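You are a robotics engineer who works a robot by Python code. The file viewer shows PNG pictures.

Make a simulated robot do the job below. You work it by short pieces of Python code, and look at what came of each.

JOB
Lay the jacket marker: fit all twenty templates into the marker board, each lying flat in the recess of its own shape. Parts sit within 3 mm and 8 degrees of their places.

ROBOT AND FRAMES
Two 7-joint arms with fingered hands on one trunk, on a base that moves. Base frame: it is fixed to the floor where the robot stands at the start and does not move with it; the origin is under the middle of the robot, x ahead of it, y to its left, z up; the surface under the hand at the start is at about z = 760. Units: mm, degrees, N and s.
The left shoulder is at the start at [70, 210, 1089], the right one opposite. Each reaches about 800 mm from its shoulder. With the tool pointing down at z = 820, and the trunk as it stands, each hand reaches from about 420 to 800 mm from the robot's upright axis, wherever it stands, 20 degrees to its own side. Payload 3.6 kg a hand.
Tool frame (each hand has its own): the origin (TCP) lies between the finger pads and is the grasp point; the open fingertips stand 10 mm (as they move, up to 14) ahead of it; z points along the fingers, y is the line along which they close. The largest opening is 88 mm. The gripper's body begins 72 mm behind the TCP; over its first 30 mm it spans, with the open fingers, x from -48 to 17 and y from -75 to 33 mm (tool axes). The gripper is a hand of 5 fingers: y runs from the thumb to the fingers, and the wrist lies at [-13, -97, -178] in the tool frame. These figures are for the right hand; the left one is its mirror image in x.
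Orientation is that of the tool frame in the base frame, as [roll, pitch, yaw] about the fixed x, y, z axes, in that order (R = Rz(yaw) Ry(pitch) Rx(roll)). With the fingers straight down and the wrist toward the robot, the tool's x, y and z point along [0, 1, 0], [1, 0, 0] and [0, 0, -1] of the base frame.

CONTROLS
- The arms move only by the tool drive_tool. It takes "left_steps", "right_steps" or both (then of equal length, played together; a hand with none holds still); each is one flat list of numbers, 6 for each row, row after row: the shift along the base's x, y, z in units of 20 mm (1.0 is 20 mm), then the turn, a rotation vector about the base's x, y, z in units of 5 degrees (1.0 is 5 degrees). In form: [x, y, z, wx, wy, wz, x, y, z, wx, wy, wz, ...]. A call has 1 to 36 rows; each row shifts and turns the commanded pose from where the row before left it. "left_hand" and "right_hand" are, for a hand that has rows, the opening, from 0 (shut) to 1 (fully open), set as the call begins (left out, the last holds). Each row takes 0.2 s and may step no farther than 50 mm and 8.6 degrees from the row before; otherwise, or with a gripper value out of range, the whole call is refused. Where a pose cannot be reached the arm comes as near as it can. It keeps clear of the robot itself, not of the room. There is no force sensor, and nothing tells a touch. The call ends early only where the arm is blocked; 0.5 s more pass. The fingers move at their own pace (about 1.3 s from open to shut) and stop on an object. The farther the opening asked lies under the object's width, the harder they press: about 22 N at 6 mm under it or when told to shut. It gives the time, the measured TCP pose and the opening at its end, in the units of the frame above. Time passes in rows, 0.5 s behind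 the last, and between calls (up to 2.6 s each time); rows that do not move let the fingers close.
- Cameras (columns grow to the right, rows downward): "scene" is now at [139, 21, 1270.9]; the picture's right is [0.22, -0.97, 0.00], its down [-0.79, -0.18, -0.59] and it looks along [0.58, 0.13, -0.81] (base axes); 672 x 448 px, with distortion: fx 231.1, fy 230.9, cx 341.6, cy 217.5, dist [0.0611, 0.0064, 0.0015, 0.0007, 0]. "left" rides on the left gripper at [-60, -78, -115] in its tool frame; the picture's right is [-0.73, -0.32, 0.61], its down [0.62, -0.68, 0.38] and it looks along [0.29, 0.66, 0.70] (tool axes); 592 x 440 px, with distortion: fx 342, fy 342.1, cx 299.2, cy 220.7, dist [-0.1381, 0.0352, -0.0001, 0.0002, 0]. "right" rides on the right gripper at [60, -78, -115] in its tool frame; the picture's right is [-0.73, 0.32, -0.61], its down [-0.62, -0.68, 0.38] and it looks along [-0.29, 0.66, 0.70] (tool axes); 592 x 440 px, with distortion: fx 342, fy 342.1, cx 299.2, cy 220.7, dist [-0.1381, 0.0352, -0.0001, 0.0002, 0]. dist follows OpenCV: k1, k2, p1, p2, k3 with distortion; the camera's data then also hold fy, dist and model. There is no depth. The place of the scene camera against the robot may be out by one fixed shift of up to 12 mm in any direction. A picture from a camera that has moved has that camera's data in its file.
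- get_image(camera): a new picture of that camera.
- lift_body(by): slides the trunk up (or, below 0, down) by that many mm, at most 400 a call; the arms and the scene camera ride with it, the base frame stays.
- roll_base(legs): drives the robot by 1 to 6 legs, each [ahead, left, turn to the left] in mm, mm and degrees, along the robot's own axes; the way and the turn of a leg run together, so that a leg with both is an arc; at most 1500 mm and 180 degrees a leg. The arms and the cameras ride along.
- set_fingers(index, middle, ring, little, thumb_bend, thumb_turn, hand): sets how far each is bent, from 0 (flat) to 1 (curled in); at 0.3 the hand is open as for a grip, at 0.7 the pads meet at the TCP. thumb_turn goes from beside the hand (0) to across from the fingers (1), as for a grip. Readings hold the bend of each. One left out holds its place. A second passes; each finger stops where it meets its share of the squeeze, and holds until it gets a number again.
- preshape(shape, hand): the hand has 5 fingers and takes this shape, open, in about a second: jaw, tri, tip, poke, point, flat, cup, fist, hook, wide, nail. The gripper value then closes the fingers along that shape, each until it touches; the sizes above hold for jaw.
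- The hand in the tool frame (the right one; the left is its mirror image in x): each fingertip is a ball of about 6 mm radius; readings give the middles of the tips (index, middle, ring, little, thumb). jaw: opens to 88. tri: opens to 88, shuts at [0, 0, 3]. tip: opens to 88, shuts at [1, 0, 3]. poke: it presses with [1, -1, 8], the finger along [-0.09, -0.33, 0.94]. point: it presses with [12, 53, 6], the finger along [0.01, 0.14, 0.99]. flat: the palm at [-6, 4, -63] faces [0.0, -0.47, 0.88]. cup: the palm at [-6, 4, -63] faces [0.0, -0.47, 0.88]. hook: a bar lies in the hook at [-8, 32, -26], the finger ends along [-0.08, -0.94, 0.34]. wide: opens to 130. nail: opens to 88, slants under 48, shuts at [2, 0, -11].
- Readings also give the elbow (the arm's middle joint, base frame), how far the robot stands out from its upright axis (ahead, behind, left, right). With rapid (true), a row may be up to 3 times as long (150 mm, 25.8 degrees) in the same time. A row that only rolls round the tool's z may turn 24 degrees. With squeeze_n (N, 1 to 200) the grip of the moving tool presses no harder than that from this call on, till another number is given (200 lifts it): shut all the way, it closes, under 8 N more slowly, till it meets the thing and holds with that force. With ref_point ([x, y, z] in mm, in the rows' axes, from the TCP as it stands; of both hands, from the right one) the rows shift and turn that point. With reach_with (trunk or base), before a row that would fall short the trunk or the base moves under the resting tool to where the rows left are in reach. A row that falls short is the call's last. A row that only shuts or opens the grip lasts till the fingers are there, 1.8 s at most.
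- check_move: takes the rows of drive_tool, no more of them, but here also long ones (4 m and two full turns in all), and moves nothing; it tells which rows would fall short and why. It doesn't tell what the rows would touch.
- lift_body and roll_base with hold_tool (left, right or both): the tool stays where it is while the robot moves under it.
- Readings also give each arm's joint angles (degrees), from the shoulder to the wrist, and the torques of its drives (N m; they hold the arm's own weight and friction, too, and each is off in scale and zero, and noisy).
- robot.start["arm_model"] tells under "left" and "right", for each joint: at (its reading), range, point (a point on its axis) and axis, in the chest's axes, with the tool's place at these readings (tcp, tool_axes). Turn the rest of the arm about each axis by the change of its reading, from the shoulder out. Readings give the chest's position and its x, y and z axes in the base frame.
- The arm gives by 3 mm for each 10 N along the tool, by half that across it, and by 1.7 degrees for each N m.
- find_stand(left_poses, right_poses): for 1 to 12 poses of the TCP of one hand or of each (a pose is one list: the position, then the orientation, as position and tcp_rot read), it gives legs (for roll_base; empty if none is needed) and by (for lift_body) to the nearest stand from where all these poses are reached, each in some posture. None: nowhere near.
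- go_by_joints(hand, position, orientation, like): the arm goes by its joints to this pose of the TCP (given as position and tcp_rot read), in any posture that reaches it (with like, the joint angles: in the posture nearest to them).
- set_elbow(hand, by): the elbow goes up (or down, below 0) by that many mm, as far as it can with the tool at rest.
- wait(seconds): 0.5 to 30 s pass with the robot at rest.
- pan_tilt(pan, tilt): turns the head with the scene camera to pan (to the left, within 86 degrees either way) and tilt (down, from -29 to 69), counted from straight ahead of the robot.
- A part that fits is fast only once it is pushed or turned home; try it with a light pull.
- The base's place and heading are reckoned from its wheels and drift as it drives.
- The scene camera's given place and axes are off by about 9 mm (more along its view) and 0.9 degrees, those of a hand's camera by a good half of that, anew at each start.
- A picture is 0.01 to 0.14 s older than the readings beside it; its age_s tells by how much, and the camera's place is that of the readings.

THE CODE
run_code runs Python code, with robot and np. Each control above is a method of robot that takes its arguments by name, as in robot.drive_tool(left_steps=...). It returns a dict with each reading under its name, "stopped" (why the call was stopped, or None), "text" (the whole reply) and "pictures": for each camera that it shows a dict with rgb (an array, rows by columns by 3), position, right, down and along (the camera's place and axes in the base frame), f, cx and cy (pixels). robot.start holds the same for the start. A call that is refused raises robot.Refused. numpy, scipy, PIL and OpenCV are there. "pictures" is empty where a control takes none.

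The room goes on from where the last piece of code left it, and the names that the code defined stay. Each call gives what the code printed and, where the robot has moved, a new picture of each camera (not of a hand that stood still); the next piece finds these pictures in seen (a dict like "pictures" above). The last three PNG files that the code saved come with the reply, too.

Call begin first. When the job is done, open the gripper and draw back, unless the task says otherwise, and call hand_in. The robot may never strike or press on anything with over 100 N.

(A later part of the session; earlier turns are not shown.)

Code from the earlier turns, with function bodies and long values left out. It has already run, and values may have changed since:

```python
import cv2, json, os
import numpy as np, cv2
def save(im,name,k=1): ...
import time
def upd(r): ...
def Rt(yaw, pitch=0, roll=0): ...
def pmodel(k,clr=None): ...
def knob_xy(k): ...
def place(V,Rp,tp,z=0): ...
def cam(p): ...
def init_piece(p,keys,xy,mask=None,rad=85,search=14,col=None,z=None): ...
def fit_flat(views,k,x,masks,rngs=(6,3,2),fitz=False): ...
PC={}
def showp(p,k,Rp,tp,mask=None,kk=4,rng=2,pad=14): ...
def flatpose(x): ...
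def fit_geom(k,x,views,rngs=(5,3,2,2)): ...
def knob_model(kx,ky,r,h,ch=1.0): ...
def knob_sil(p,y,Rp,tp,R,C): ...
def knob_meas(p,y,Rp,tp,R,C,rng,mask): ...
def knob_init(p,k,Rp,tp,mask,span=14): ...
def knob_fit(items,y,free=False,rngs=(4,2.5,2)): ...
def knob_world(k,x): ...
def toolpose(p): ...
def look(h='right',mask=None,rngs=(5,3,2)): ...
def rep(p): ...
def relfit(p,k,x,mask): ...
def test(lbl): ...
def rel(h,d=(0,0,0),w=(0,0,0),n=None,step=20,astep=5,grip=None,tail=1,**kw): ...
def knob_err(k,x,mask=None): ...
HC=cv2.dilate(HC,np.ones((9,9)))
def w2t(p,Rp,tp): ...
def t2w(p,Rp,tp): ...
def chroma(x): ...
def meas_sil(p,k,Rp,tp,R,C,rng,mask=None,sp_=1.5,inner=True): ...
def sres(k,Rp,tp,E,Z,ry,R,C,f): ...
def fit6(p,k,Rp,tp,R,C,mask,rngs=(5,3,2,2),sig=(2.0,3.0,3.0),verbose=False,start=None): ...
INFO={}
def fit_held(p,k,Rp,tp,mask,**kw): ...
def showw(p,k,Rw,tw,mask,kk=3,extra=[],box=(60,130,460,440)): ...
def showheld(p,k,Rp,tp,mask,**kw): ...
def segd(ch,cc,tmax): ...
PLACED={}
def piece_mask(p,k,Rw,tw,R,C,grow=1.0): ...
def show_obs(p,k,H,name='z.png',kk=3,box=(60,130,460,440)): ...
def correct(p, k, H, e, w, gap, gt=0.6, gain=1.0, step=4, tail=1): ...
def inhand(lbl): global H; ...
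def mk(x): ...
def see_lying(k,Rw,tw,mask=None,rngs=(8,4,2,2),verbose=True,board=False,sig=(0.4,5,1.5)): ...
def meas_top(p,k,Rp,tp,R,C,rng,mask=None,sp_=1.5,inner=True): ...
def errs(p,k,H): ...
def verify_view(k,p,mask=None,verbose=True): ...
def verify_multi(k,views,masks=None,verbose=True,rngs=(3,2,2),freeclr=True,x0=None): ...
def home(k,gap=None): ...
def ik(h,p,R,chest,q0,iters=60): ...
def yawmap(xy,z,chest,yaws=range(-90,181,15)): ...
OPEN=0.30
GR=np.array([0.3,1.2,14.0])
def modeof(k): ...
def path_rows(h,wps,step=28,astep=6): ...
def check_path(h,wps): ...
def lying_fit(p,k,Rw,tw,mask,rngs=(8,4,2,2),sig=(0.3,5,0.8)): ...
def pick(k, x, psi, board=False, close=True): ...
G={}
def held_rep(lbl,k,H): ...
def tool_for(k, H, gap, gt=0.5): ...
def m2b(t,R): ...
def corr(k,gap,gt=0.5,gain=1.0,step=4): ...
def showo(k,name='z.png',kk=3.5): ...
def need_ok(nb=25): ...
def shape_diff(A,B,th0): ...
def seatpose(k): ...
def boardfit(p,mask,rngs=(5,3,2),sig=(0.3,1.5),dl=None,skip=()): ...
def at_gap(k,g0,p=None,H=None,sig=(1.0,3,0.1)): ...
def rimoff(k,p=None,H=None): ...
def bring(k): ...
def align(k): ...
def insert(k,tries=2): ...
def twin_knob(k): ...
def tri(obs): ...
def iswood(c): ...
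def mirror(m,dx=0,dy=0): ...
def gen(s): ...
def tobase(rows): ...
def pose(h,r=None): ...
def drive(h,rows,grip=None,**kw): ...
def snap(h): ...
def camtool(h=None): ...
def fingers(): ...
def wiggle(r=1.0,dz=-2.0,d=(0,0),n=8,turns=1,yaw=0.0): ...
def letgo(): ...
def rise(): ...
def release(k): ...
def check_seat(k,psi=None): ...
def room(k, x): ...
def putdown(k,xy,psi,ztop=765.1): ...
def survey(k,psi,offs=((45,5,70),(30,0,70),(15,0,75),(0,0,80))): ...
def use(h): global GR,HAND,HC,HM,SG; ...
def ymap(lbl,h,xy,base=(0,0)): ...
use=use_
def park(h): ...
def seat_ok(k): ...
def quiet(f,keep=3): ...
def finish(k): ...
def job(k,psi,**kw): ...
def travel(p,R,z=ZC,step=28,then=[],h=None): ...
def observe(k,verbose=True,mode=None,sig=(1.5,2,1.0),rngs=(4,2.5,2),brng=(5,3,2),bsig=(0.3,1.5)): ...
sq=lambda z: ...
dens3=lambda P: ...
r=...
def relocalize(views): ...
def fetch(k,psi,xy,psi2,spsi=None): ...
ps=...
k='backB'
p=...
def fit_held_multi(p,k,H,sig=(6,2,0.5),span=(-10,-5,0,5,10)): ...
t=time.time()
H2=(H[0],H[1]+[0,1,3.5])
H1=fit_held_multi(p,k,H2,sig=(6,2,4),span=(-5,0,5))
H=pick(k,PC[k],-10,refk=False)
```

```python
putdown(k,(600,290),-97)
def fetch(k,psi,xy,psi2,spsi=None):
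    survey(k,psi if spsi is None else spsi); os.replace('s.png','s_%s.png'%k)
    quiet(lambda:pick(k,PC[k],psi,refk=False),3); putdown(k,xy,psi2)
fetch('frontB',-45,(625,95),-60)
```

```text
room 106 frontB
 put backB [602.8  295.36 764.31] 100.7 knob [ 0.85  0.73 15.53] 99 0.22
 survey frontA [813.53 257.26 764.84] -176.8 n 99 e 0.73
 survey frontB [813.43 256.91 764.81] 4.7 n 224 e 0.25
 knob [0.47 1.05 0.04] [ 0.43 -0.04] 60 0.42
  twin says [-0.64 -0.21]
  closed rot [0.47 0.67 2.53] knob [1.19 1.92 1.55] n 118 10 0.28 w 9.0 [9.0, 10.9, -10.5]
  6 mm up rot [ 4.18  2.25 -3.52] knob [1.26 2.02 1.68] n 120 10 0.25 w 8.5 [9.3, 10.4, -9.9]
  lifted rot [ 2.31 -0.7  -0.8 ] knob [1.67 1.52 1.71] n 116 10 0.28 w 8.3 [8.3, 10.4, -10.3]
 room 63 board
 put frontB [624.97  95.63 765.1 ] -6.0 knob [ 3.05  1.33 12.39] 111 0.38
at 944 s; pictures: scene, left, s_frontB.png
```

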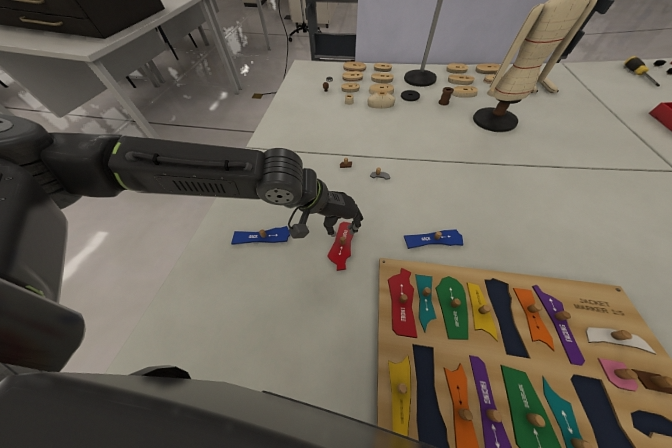

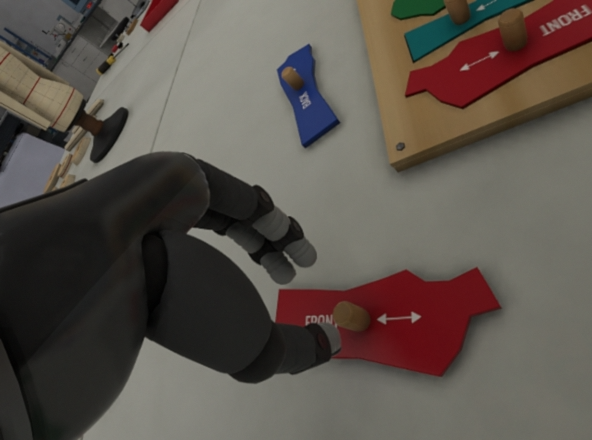

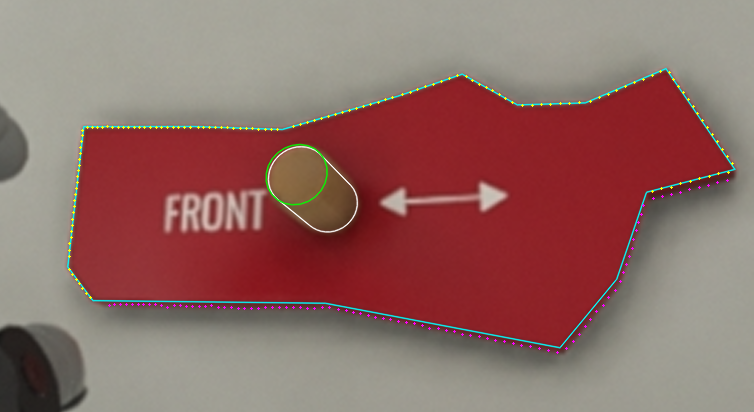

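```python
GRIP=8.2/88; GR[2]=13.5
knob_init_=knob_init
def knob_init(p,k,Rp,tp,mask,span=14): return knob_init_(p,k,Rp,tp,mask,span=20 if k=='grey' else span)
fetch('brownB',10,(500,55),-100,spsi=-5)
k='grey'; survey(k,-15)
```

```text
survey brownA [907.12 152.28 765.14] 9.5 n 43 e 0.46
 survey brownB [907.6  149.99 765.54] -170.5 n 70 e 0.2
 knob [ 0.5  -0.   -0.02] [ 0.24 -0.27] 52 0.13
  twin says [-0.07 -0.63]
  closed rot [0.7  0.6  4.66] knob [-0.04  1.73  4.13] n 39 3 0.2 w 10.4 [10.8, 9.4, -10.0]
  6 mm up rot [ 1.31  0.28 -0.5 ] knob [0.05 1.64 4.75] n 31 3 0.11 w 8.2 [10.8, 9.8, -11.0]
  lifted rot [1.91 5.3  1.45] knob [-1.21  0.57  4.21] n 43 3 0.21 w 6.3 [10.5, 9.3, -11.6]
 room 42 frontB
 put brownB [499.61  52.46 763.98] 77.4 knob [ 0.01  0.51 14.7 ] 38 0.22
 survey grey [881.25  37.11 765.65] -2.8 n 75 e 0.15
 knob [0.37 2.08 8.01] [1.92 7.85] 60 0.46
at 973 s; pictures: scene, left, s_brownB.png, s.png
```

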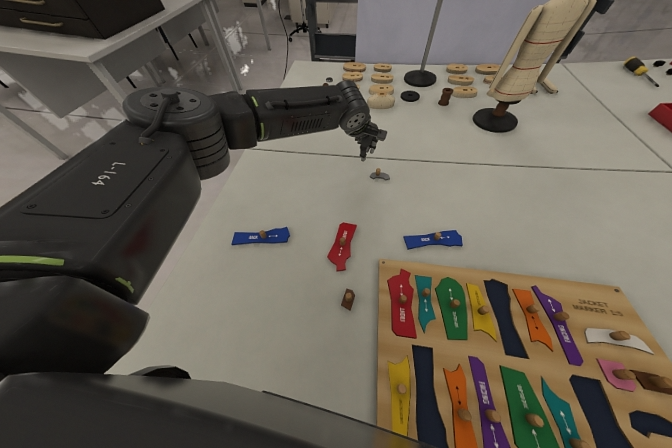

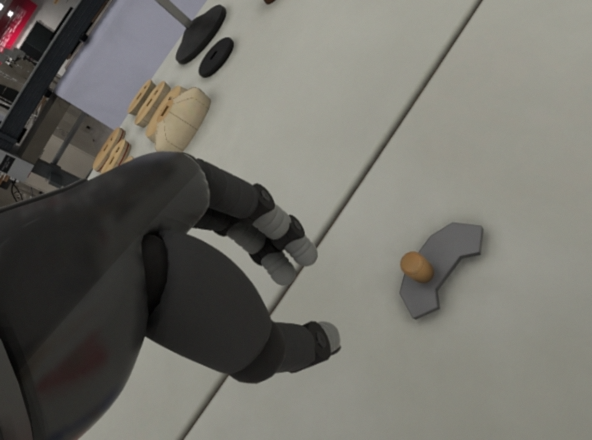

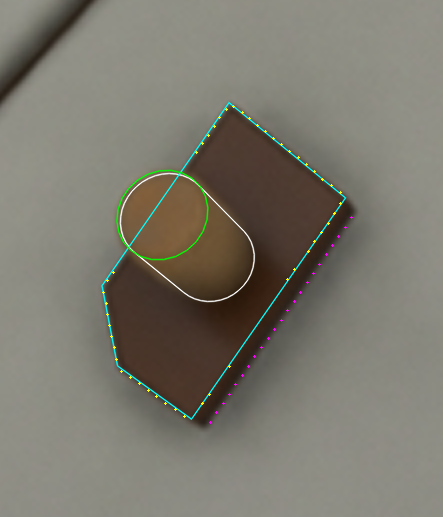

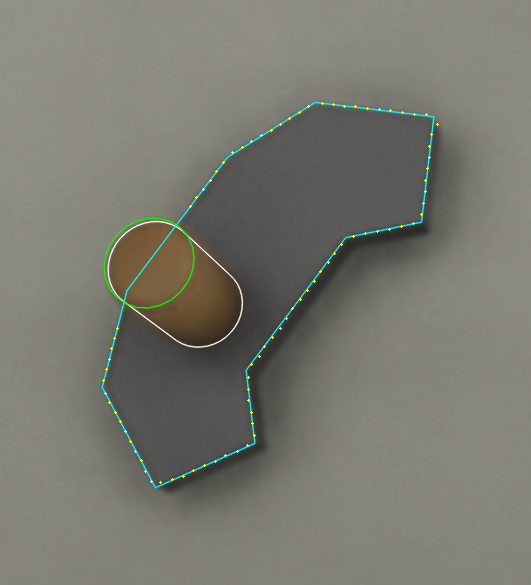

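```python
quiet(lambda:pick(k,PC[k],-20,refk=False),3); putdown(k,(690,5),-65)
travel([640,330,900],Rt(-30),z=860)
r=upd(robot.roll_base(legs=[[-205,0,0]])); print(r['stopped'],r['robot x, y, heading'])
relocalize([([440,-30,860],(-60,10,0)),([400,-100,860],(-80,10,0)),([430,-150,880],(-55,10,0))])
```

```text
pick grey [881.29  38.25 765.63] -2.8 knob [ 1.    0.51 56.65] n 74 9 0.17
 pick grey [882.81  38.35 766.16] -2.7 knob [-1.29  0.98 30.69] n 64 8 0.17
 pick grey [880.58  37.7  765.43] -2.4 knob [ 0.75  0.65 13.1 ] n 49 7 0.15
 pick grey [880.5   37.7  765.46] -2.4 knob [ 0.71  0.58 12.87] n 49 7 0.12
  closed rot [-0.25  0.18 -1.  ] knob [ 0.5  -0.53  2.93] n 45 9 0.11 w 7.5 [9.7, 9.4, -11.9]
  6 mm up rot [ 2.15  2.35 -2.42] knob [0.72 0.34 3.75] n 48 9 0.2 w 7.9 [9.7, 10.2, -10.5]
  lifted rot [-1.02  0.92  0.36] knob [ 0.74 -0.72  2.93] n 46 8 0.72 w 9.6 [9.7, 10.2, -10.7]

Traceback (most recent call last):
  File "code96", line 2, in <module>
    quiet(lambda:pick(k,PC[k],-20,refk=False),3); putdown(k,(690,5),-65)
    ~~~~~^^^^^^^^^^^^^^^^^^^^^^^^^^^^^^^^^^^^^^^
  File "code80", line 8, in quiet
    with contextlib.redirect_stdout(b): r=f()
                                          ~^^
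  File "code96", line 2, in <lambda>
    quiet(lambda:pick(k,PC[k],-20,refk=False),3); putdown(k,(690,5),-65)
                 ~~~~^^^^^^^^^^^^^^^^^^^^^^^^
RuntimeError: poor held fit
at 982 s; pictures: scene, left, z.png
```

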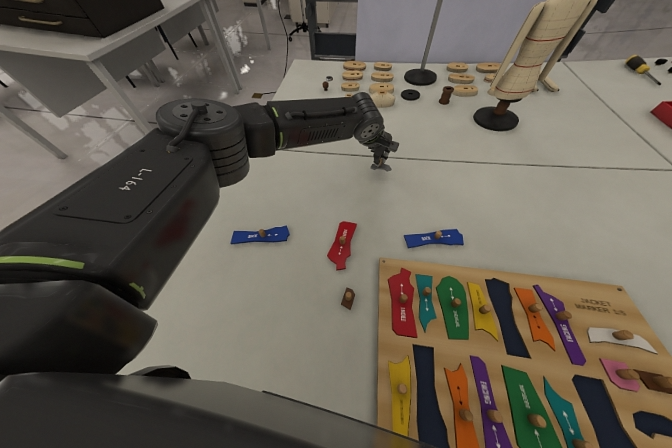

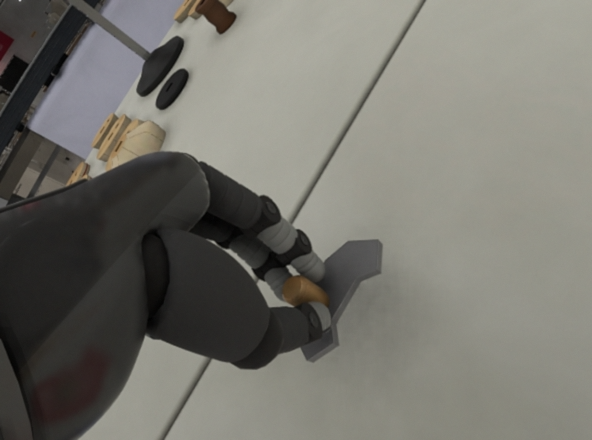

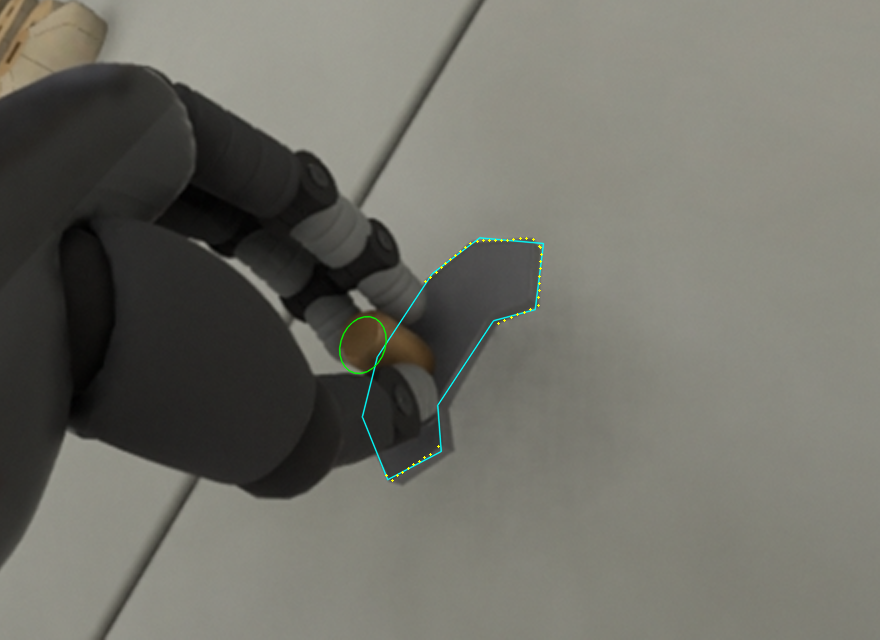

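```python
putdown(k,(690,5),-65)
travel([640,330,900],Rt(-30),z=860)
r=upd(robot.roll_base(legs=[[-205,0,0]])); print(r['stopped'],r['robot x, y, heading'])
relocalize([([440,-30,860],(-60,10,0)),([400,-100,860],(-80,10,0)),([430,-150,880],(-55,10,0))])
```

```text
room 27 backA
 put grey [683.5    0.94 765.37] -44.4 knob [ 0.64  0.35 12.06] 45 0.09
None [-8.5, 1.4, 0.3]
[ 0.08 -0.04 -0.19  1.08 -0.39  1.12] 650 202 0.19
[-0.15 -0.08 -0.25  0.06 -0.24  1.27] 680 274 0.2
[-0.05 -0.01 -0.22  0.8   1.23 -0.27] 719 300 0.2
drift 0.37 [-0.36 -1.28  0.  ]
at 1004 s; pictures: scene, right, left
```

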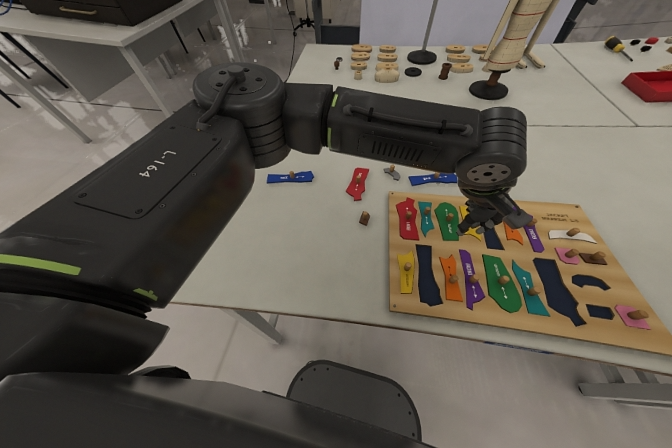

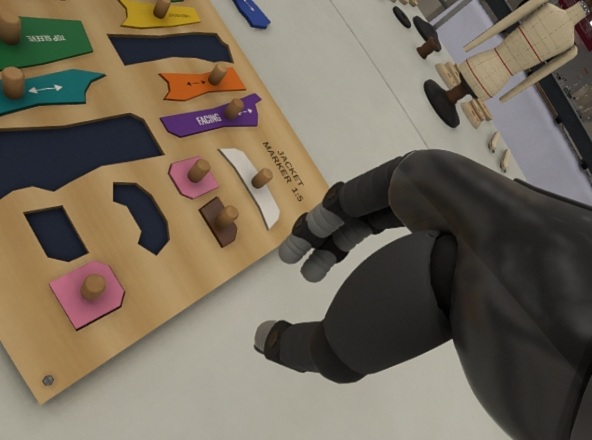

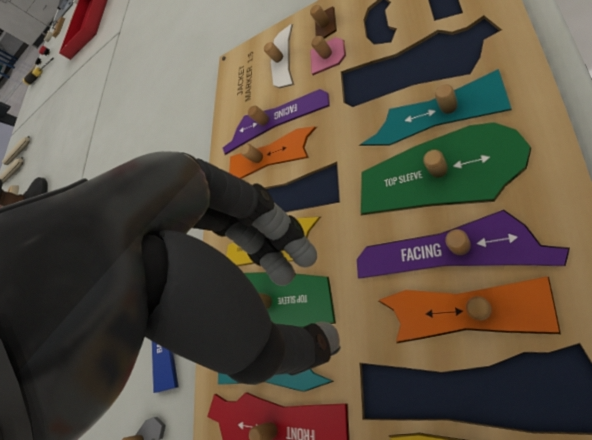

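```python
use('left'); GRIP=7.3/88; GR[2]=13.0
def letgo(): drive(HAND,[[0]*6]*2,grip=0.25)
def release(k):
    letgo(); rise(); drive(HAND,[[0]*6],grip=OPEN); PLACED[k]=1; PC.pop(k,None)
k='backB'; survey(k,0); os.remove('s.png')
job('backB',22)
```

```text
survey backA [598.45 296.08 764.11] -82.0 n 147 e 0.5
 survey backB [600.84 296.63 765.26] 100.4 n 281 e 0.3
 knob [ 0.25 -4.12 -0.  ] [-4.26  0.47] 60 0.46
  twin says [-4.5   0.81]
  6 mm up rot [ 0.61 -2.45  2.49] knob [0.63 1.65 2.35] n 115 10 0.22 w 6.2 [10.4, 10.3, -10.9]
  lifted rot [ 0.87 -3.11  1.3 ] knob [0.67 1.33 2.22] n 108 10 0.15 w 6.4 [10.4, 10.3, -12.1]
 obs top err [-0.42  0.64 -3.65] rot [ 0.03  0.64 -0.44] knob [0.37 0.62 1.55] n 101 10 0.18 board 400 0.21 tz 785.0
 rim {0: -0.08, 10: 0.01, 11: 0.09, 12: 0.13} low [-3.  -3.  -2.9 -3.1 -3.3 -3.4 -3.6 -3.9 -4.2 -4.5 -4.5 -3.9 -3.3]
seat backB    dxy -0.06  0.27 tilt  0.43  0.23 yaw -0.24 top 1.86 (1.5..2.2) clr 0.53 views 2 n 383 e 0.22 sd tilt 0.25 0.13 z 0.10
 board pts [605, 285]
at 1043 s; pictures: scene, left, v_backB.png
```

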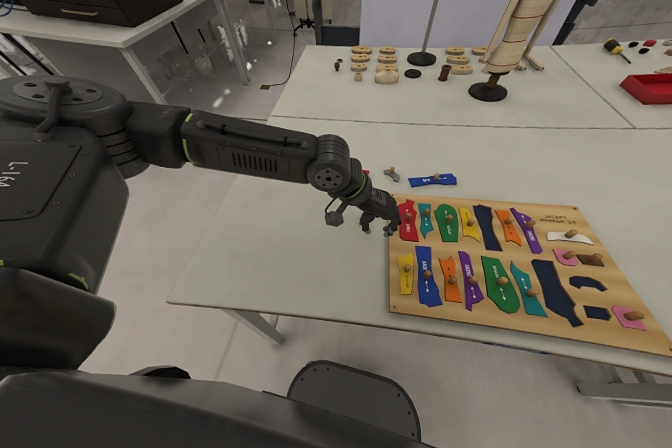

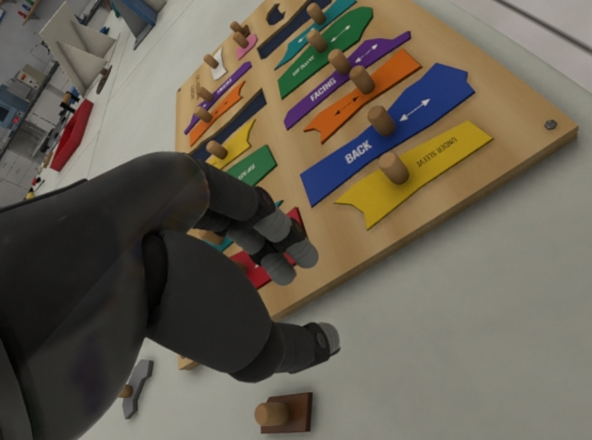

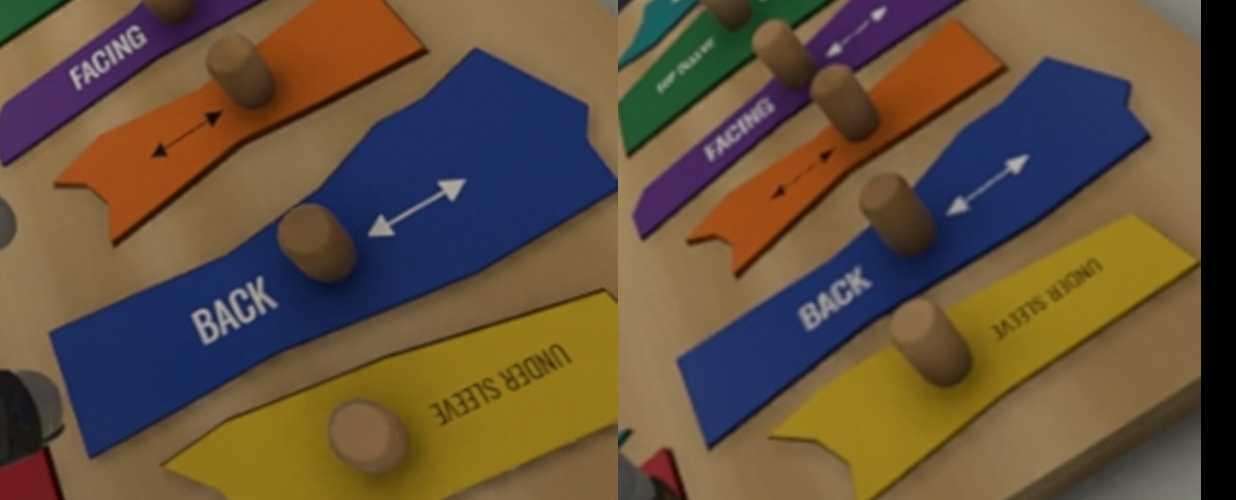

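```python
park('left'); use('right'); GRIP=8.2/88; GR[2]=13.5
exec(ps.replace("INFO['e']>0.6: raise RuntimeError('poor held fit')","INFO['e']>(0.9 if k=='grey' else 0.6): raise RuntimeError('poor held fit')"))
k='grey'; quiet(lambda:pick(k,PC[k],8,refk=False),3); bring(k); align(k)
```

```text
closed rot [-0.11  0.66 -2.78] knob [-0.47  2.61  1.36] n 47 7 0.31 w 9.2 [9.0, 10.8, -8.7]
  6 mm up rot [ 2.46  0.5  -6.38] knob [ 1.83  1.43 -0.24] n 43 7 0.31 w 10.9 [9.3, 11.0, -10.8]
  lifted rot [ 1.36  0.07 -3.91] knob [-1.09  2.35  1.66] n 49 7 0.2 w 8.5 [8.6, 11.5, -10.8]
 place yaw 51.3
 obs top err [-3.97  1.17 22.27] rot [2.67 2.08 2.21] knob [-0.17  1.6   2.03] n 42 8 0.33 board 601 0.12 tz 811.4
 obs top err [ 1.4  -0.29  6.02] rot [2.67 0.7  1.6 ] knob [-0.33  1.57  2.21] n 51 7 0.33 board 541 0.12 tz 795.3
 obs top err [-0.48 -0.63  1.91] rot [2.14 0.39 0.11] knob [-0.63  1.61  2.39] n 53 8 0.29 board 513 0.11 tz 791.4
 obs top err [ 0.32 -0.09  1.87] rot [ 2.34 -0.03  0.36] knob [-0.76  1.62  2.6 ] n 53 8 0.33 board 514 0.12 tz 791.5
at 1073 s; pictures: scene, right, left, z.png
```

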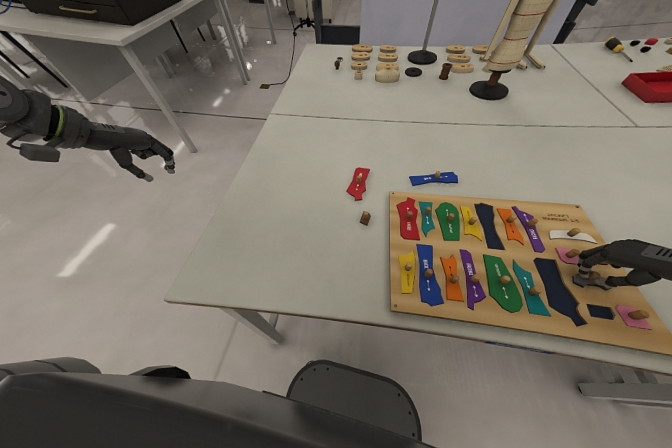

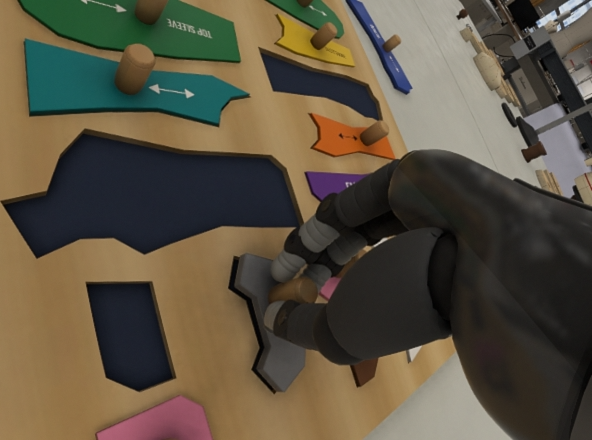

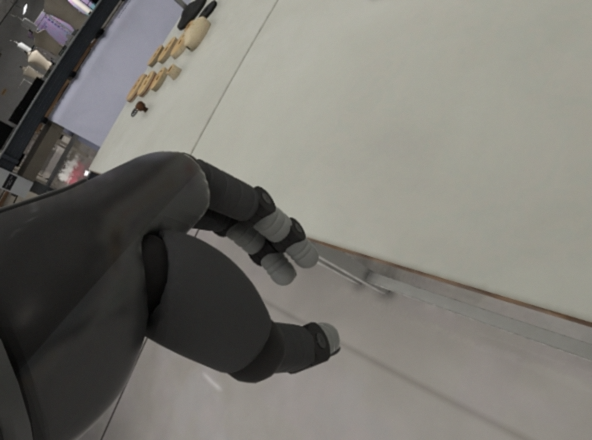

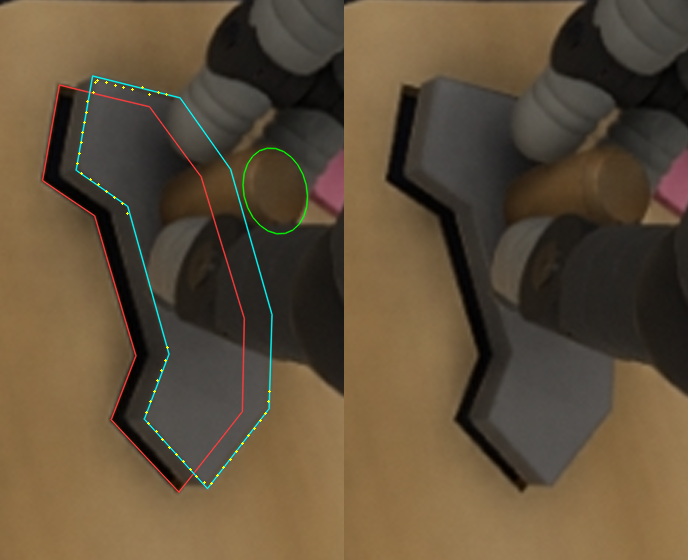

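```python
if quiet(lambda:bool(insert(k)),2):
    finish(k); job('brownB',103)
```

```text
obs top err [-1.04  0.07 -3.07] rot [-1.25  0.11 -0.84] knob [-0.98  2.12  2.33] n 50 7 0.14 board 502 0.11 tz 786.4
 rim {5: 0.25, 6: 0.27, 8: 0.17, 9: 0.19} low [-3.5 -3.5 -3.2 -2.7 -2.4 -2.2 -2.4 -2.6 -3.1 -3.2]
seat grey     dxy -0.69  0.08 tilt  1.06 -1.02 yaw  0.97 top 2.36 (1.7..2.9) clr 0.69 views 2 n 168 e 0.39 sd tilt 0.38 0.78 z 0.20
 board pts [526, 344]
  6 mm up rot [ 0.26 -1.53 -6.82] knob [-0.52  3.99  3.99] n 29 3 0.16 w 9.3 [8.6, 9.0, -10.2]
  lifted rot [ 0.8  -0.97 -7.74] knob [-0.49  3.17  3.33] n 28 3 0.11 w 7.6 [8.9, 8.2, -11.4]
 place yaw 18.2
 obs sil err [-4.08 -0.29 22.57] rot [-1.3  -1.25  1.11] knob [0.11 1.8  3.39] n 31 3 0.27 board 584 0.15 tz 813.1
 obs sil err [0.69 0.96 7.06] rot [-0.51  0.24 -0.12] knob [1.03 2.2  3.41] n 22 3 0.16 board 553 0.17 tz 797.5
 obs sil err [ 0.05 -1.05  3.06] rot [-0.72  0.11  0.32] knob [0.09 2.11 3.41] n 24 3 0.23 board 506 0.16 tz 793.6
 obs sil err [-0.21 -0.71  2.42] rot [-0.96 -0.3   0.21] knob [0.05 2.   3.43] n 29 3 0.21 board 504 0.16 tz 793.0
 obs sil err [0.16 0.64 1.55] rot [-0.97  0.07 -0.39] knob [1.03 2.18 3.44] n 19 3 0.1 board 509 0.16 tz 792.1
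 obs top err [-0.43  0.43  0.93] rot [-1.43  0.07 -2.23] knob [0.92 1.74 3.45] n 20 3 0.56 board 510 0.15 tz 791.5
 obs top err [-0.22 -0.66  1.08] rot [-0.9  -0.56 -0.9 ] knob [0.8  1.54 3.44] n 13 3 0.26 board 513 0.15 tz 791.6
 obs top err [ 0.75 -0.7   1.03] rot [-1.09 -0.79  1.37] knob [0.62 1.9  3.43] n 21 3 0.27 board 515 0.16 tz 791.5
 obs top err [-0.62  0.73 -1.1 ] rot [-0.24 -0.99  0.18] knob [1.35 1.9  3.43] n 23 3 0.25 board 502 0.16 tz 789.4
 obs top err [ 0.19  0.67 -1.89] rot [-0.45 -0.76  0.2 ] knob [1.15 1.76 3.43] n 24 3 0.23 board 503 0.16 tz 788.6
 rim {0: -0.02} low [-2.2 -1.9 -1.7 -1.6 -1.9]
 obs top err [ 1.11  0.56 -4.42] rot [-0.32 -0.95 -0.27] knob [0.51 1.98 3.39] n 26 3 0.12 board 492 0.17 tz 786.0
 rim {0: -0.03} low [-4.7 -4.5 -4.3 -4.1 -4.4]
 retry
 obs top err [-0.03 -0.53  0.33] rot [-0.52 -0.91 -0.26] knob [0.43 1.73 3.4 ] n 15 3 0.19 board 512 0.15 tz 790.8
 obs top err [-0.53  0.72  0.65] rot [-0.4  -0.16 -0.49] knob [0.8  1.84 3.41] n 25 3 0.26 board 515 0.16 tz 791.1
 obs top err [-1.77 -0.16  1.06] rot [-1.05  0.3   0.34] knob [ 1.39 -0.07  3.48] n 20 3 0.18 board 513 0.16 tz 791.6
 obs top err [-0.87 -0.52  1.45] rot [-1.08  0.03 -0.43] knob [ 1.47 -0.15  3.49] n 20 3 0.14 board 527 0.15 tz 792.0
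 obs top err [-0.08  0.55 -0.42] rot [-1.08  0.07 -0.84] knob [ 1.54 -0.11  3.49] n 13 1 0.18 board 533 0.16 tz 790.1
 obs top err [ 2.76  0.15 -2.05] rot [-1.75 -0.11 -0.63] knob [1.03 2.38 3.41] n 20 2 0.32 board 514 0.15 tz 788.4
 rim {0: 0.01} low [-2.7 -1.7 -1.5 -1.5 -2.6]
 at gap -0.5 err [ 2.16  0.33 -0.49] rot [-0.06 -0.14  1.55] knob [1.07 1.72 1.83] n 22 0.41
 obs top err [ 0.66  0.51 -1.53] rot [-1.21  0.08  0.15] knob [1.42 2.32 1.83] n 23 3 0.22 board 503 0.16 tz 787.3
 obs top err [ 0.29  0.51 -2.24] rot [-1.35 -1.13  0.94] knob [1.7  2.29 1.79] n 20 3 0.3 board 497 0.16 tz 786.5
 rim {0: 0.02} low [-3.  -2.1 -1.8 -1.6 -2.5]
Traceback (most recent call last):
  File "code100", line 3, in <module>
    finish(k); job('brownB',103)
               ~~~^^^^^^^^^^^^^^
  File "code80", line 21, in job
    if not ok: raise RuntimeError('insert doubtful')
               ^^^^^^^^^^^^^^^^^^^^^^^^^^^^^^^^^^^^^
RuntimeError: insert doubtful
at 1124 s; pictures: scene, right, v_grey.png, z.png
```

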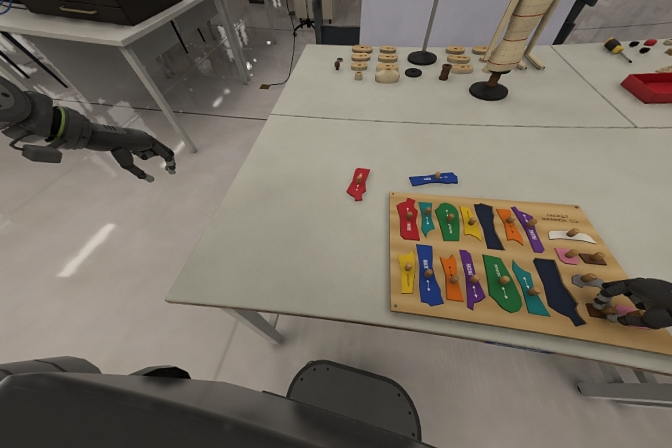

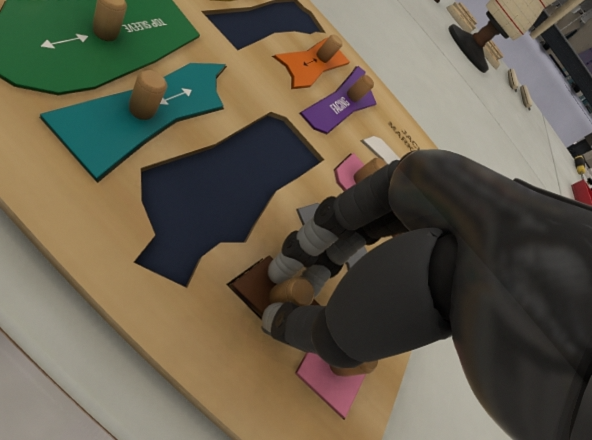

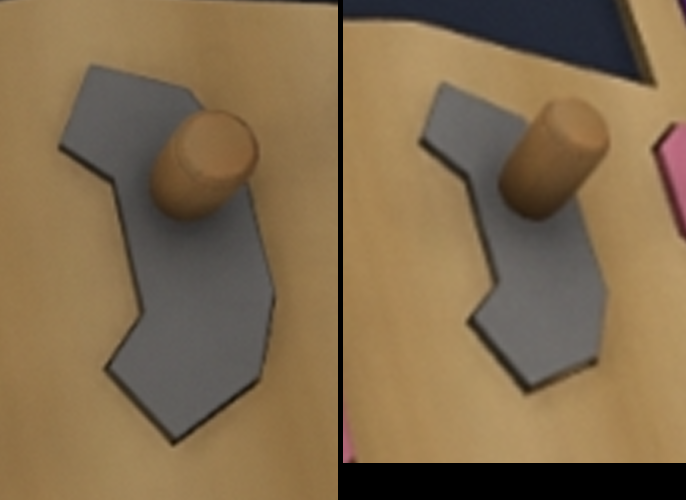

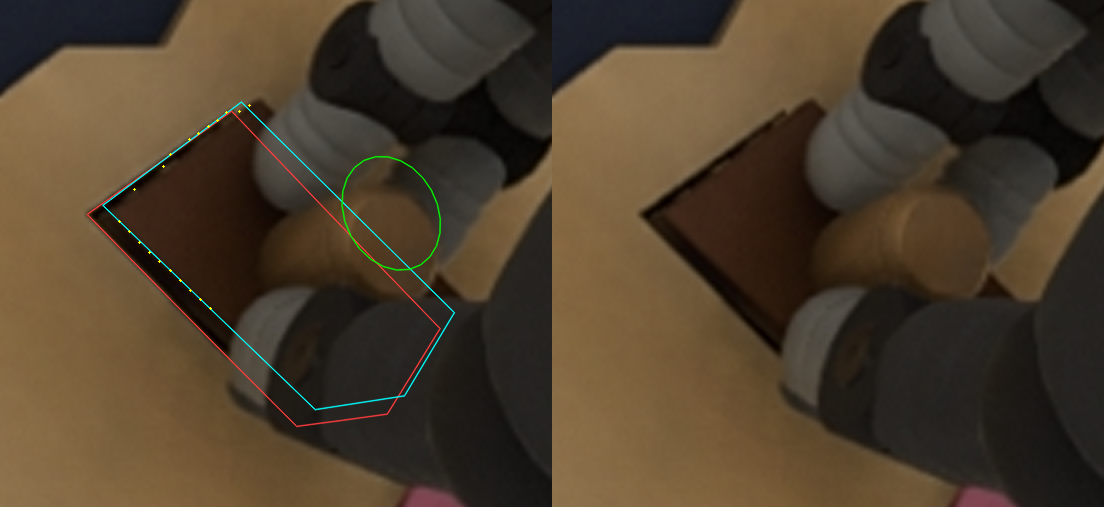

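```python
k='brownB'; rel('right',(0,0,8),n=4,tail=2)
p=snap('right'); H=G['H']; f=H[0]@np.r_[knob_xy(k),10]+H[1]
H=(H[0],H[1]+np.array([0.5,2.0,3.2])-f)
G['H']=fit_held_multi(p,k,H,sig=(6,1.0,0.5),span=(-8,0,8))
observe(k,mode='sil',sig=(3,1.5,0.3)); showo(k)
```

```text
obs sil err [ 2.37 -0.91  2.98] rot [ 0.41 -7.02  1.07] knob [-0.14  2.05  3.1 ] n 25 3 0.13 board 541 0.16 tz 793.1
at 1125 s; pictures: scene, right, z.png
```

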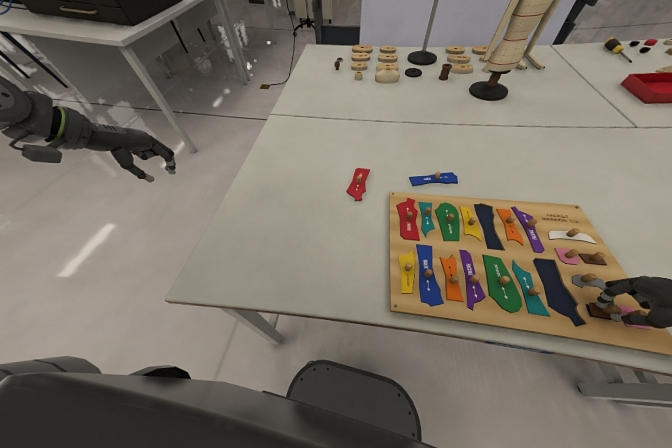

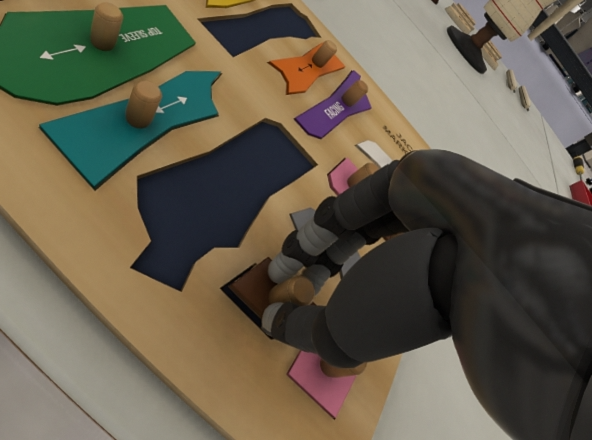

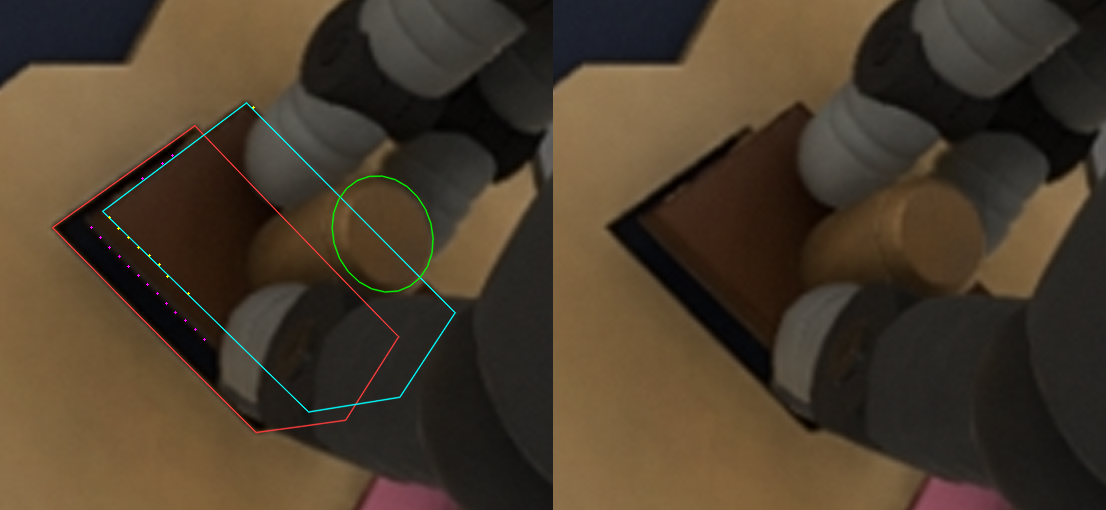

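```python
corr(k,3.0,gt=0.9); e,w=observe(k,mode='sil',sig=(1.5,1.0,0.2))
for i in range(3):
    corr(k,1.8,gt=0.3,gain=0.7,step=1.5); e,w=observe(k,mode='sil',sig=(1.5,1.0,0.2))
    if np.hypot(*e[:2])<0.6 and abs(w[2])<1.5: break
corr(k,-1.5,gt=0,gain=0.6,step=1.2); e,w=observe(k,mode='top',sig=(1.5,0.7,0.2),rngs=(2.5,2))
wiggle(0.6,float(np.clip(-4.0-e[2],-3.2,-1))); e,w=observe(k,mode='top',sig=(1.5,0.7,0.3),rngs=(2.5,2)); showo(k)
```

```text
obs sil err [-0.63 -0.65  3.49] rot [-0.31 -0.61 -0.9 ] knob [-0.43  1.93  3.1 ] n 10 3 0.25 board 501 0.15 tz 793.9
 obs sil err [-0.15  0.84  1.82] rot [-0.03 -0.55 -0.56] knob [-0.07  1.82  3.11] n 13 3 0.21 board 503 0.16 tz 792.2
 obs sil err [0.68 0.01 0.93] rot [0.   0.13 0.5 ] knob [-0.08  1.93  3.1 ] n 17 2 0.17 board 491 0.16 tz 791.3
 obs sil err [-0.75  0.41  1.92] rot [ 0.34 -0.24 -1.26] knob [0.64 1.74 3.11] n 9 3 0.15 board 502 0.17 tz 792.2
 obs top err [-0.21 -0.77 -1.  ] rot [ 0.49 -0.58  1.16] knob [0.08 1.92 3.08] n 15 3 0.15 board 492 0.17 tz 789.4
 obs top err [-0.08  0.76 -4.48] rot [ 0.51 -0.84  0.08] knob [0.62 1.82 3.11] n 25 3 0.1 board 480 0.14 tz 785.9
at 1132 s; pictures: scene, right, z.png
```

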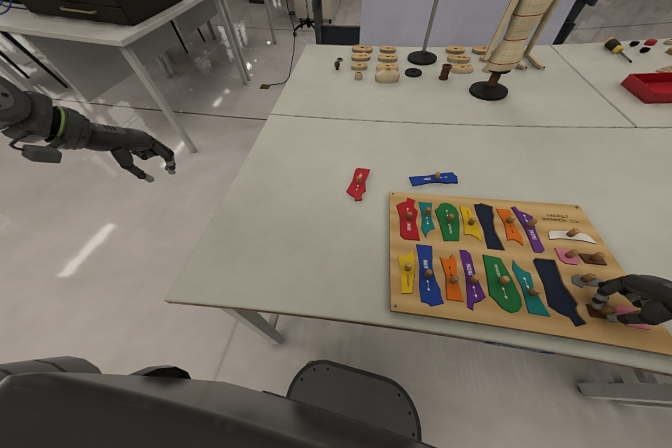

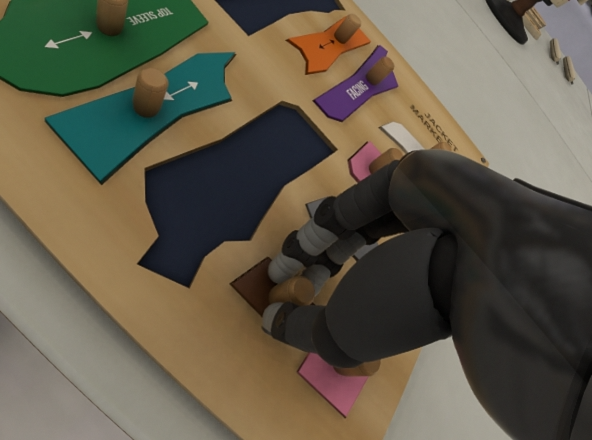

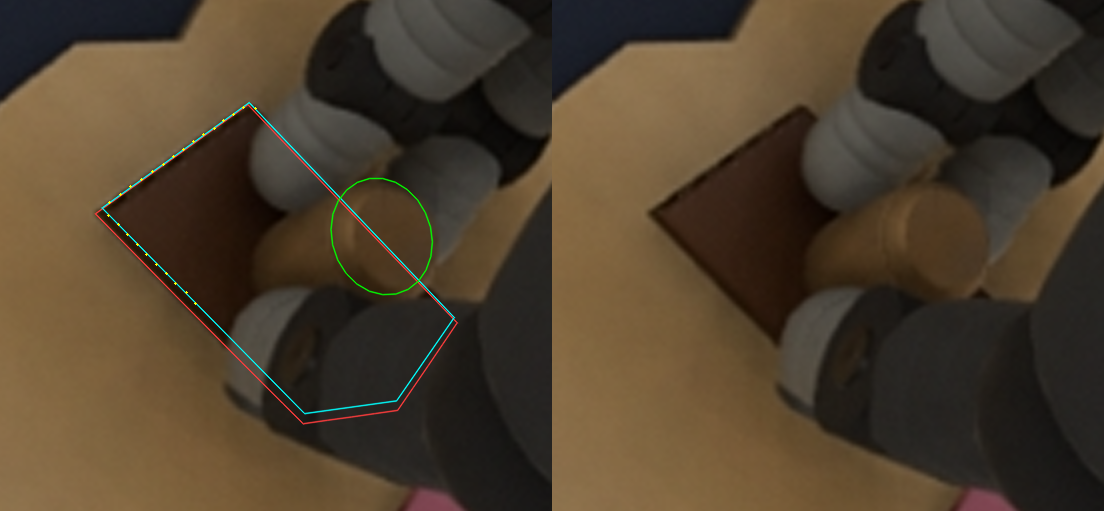

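```python
finish('brownB'); GRIP=7.4/88; GR[2]=13.0
job('backA',-18)
```

```text
seat brownB   dxy -0.18  0.07 tilt -1.14  0.77 yaw -0.53 top 1.73 (1.3..2.1) clr 0.38 views 2 n 117 e 0.29 sd tilt 0.65 0.82 z 0.20
 board pts [537, 216]
  6 mm up rot [ 2.37 -0.95  3.44] knob [-1.15  4.69  4.42] n 112 6 0.24 w 10.6 [9.2, 10.1, -8.4]
  lifted rot [ 1.62 -2.18  4.  ] knob [-0.72  4.24  3.39] n 112 6 0.25 w 9.2 [8.9, 10.1, -8.8]
 obs top err [ 0.53 -0.45 -3.02] rot [1.05 0.66 0.32] knob [-0.13  2.59  1.32] n 98 5 0.26 board 302 0.22 tz 785.3
 rim {9: -0.25, 6: 0.05} low [-3.2 -3.5 -3.6 -4.  -3.8 -3.7 -3.4 -3.1 -2.9 -2.7 -2.  -2.6 -2.9]
seat backA    dxy  0.62  0.09 tilt -0.76  0.07 yaw  0.09 top 1.22 (0.8..1.6) clr 0.34 views 2 n 348 e 0.19 sd tilt 0.27 0.10 z 0.10
 board pts [383, 437]
at 1174 s; pictures: scene, right, v_brownB.png, v_backA.png
```

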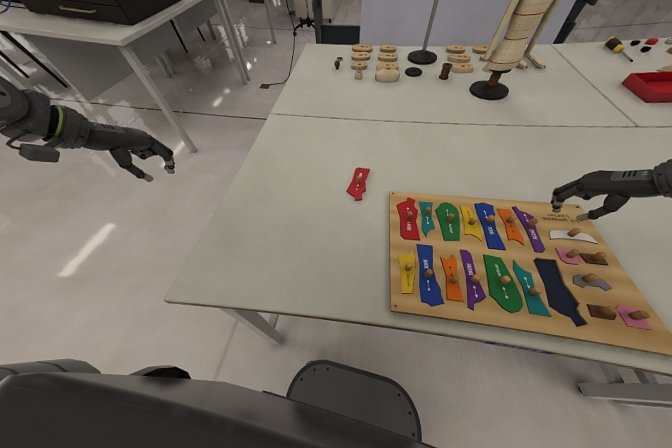

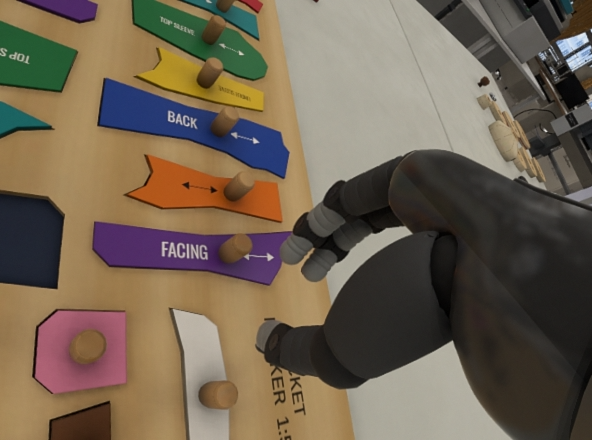

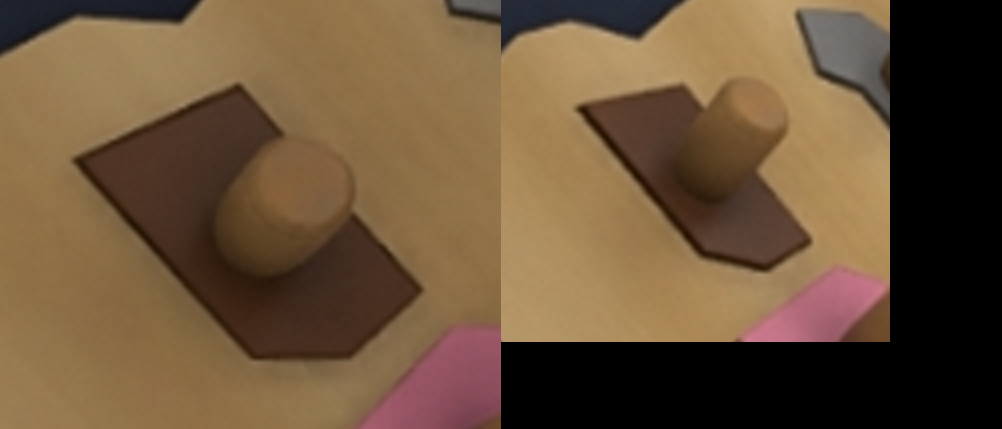

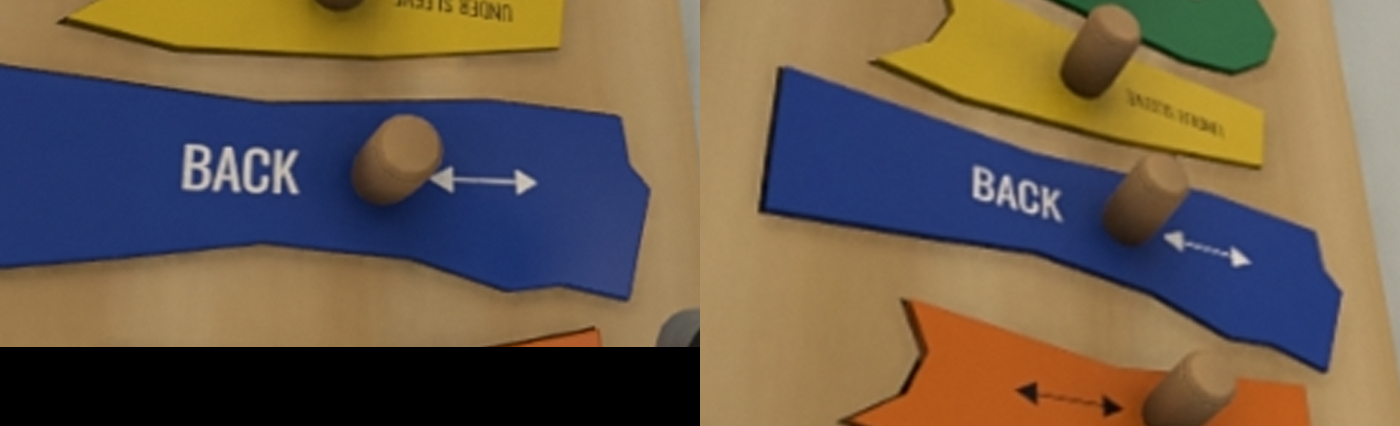

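```python
job('frontB',42)
```

```text
6 mm up rot [-0.3  -0.5  -3.69] knob [-1.25  4.43  2.75] n 109 11 0.36 w 8.2 [9.8, 9.8, -8.8]
  lifted rot [-0.94 -1.1  -4.77] knob [-1.02  4.37  2.32] n 112 11 0.39 w 8.9 [9.8, 9.8, -8.8]
 obs top err [ 0.72 -0.1  -4.34] rot [-0.35 -2.28 -0.18] knob [-0.81  3.55  2.67] n 67 9 0.29 board 480 0.18 tz 785.4
 rim {0: -0.05, 3: 0.08, 12: -0.03, 13: -0.0} low [-7.1 -6.6 -6.1 -5.6 -5.1 -4.7 -3.7 -2.9 -1.7 -2.  -2.4 -4.5 -6.3 -6.5 -6.6]
seat frontB   dxy -0.34  0.25 tilt  0.07  0.10 yaw -0.13 top 1.95 (1.8..2.1) clr 0.55 views 2 n 349 e 0.25 sd tilt 0.24 0.10 z 0.11
 board pts [498, 249]
at 1213 s; pictures: scene, right, v_frontB.png
```

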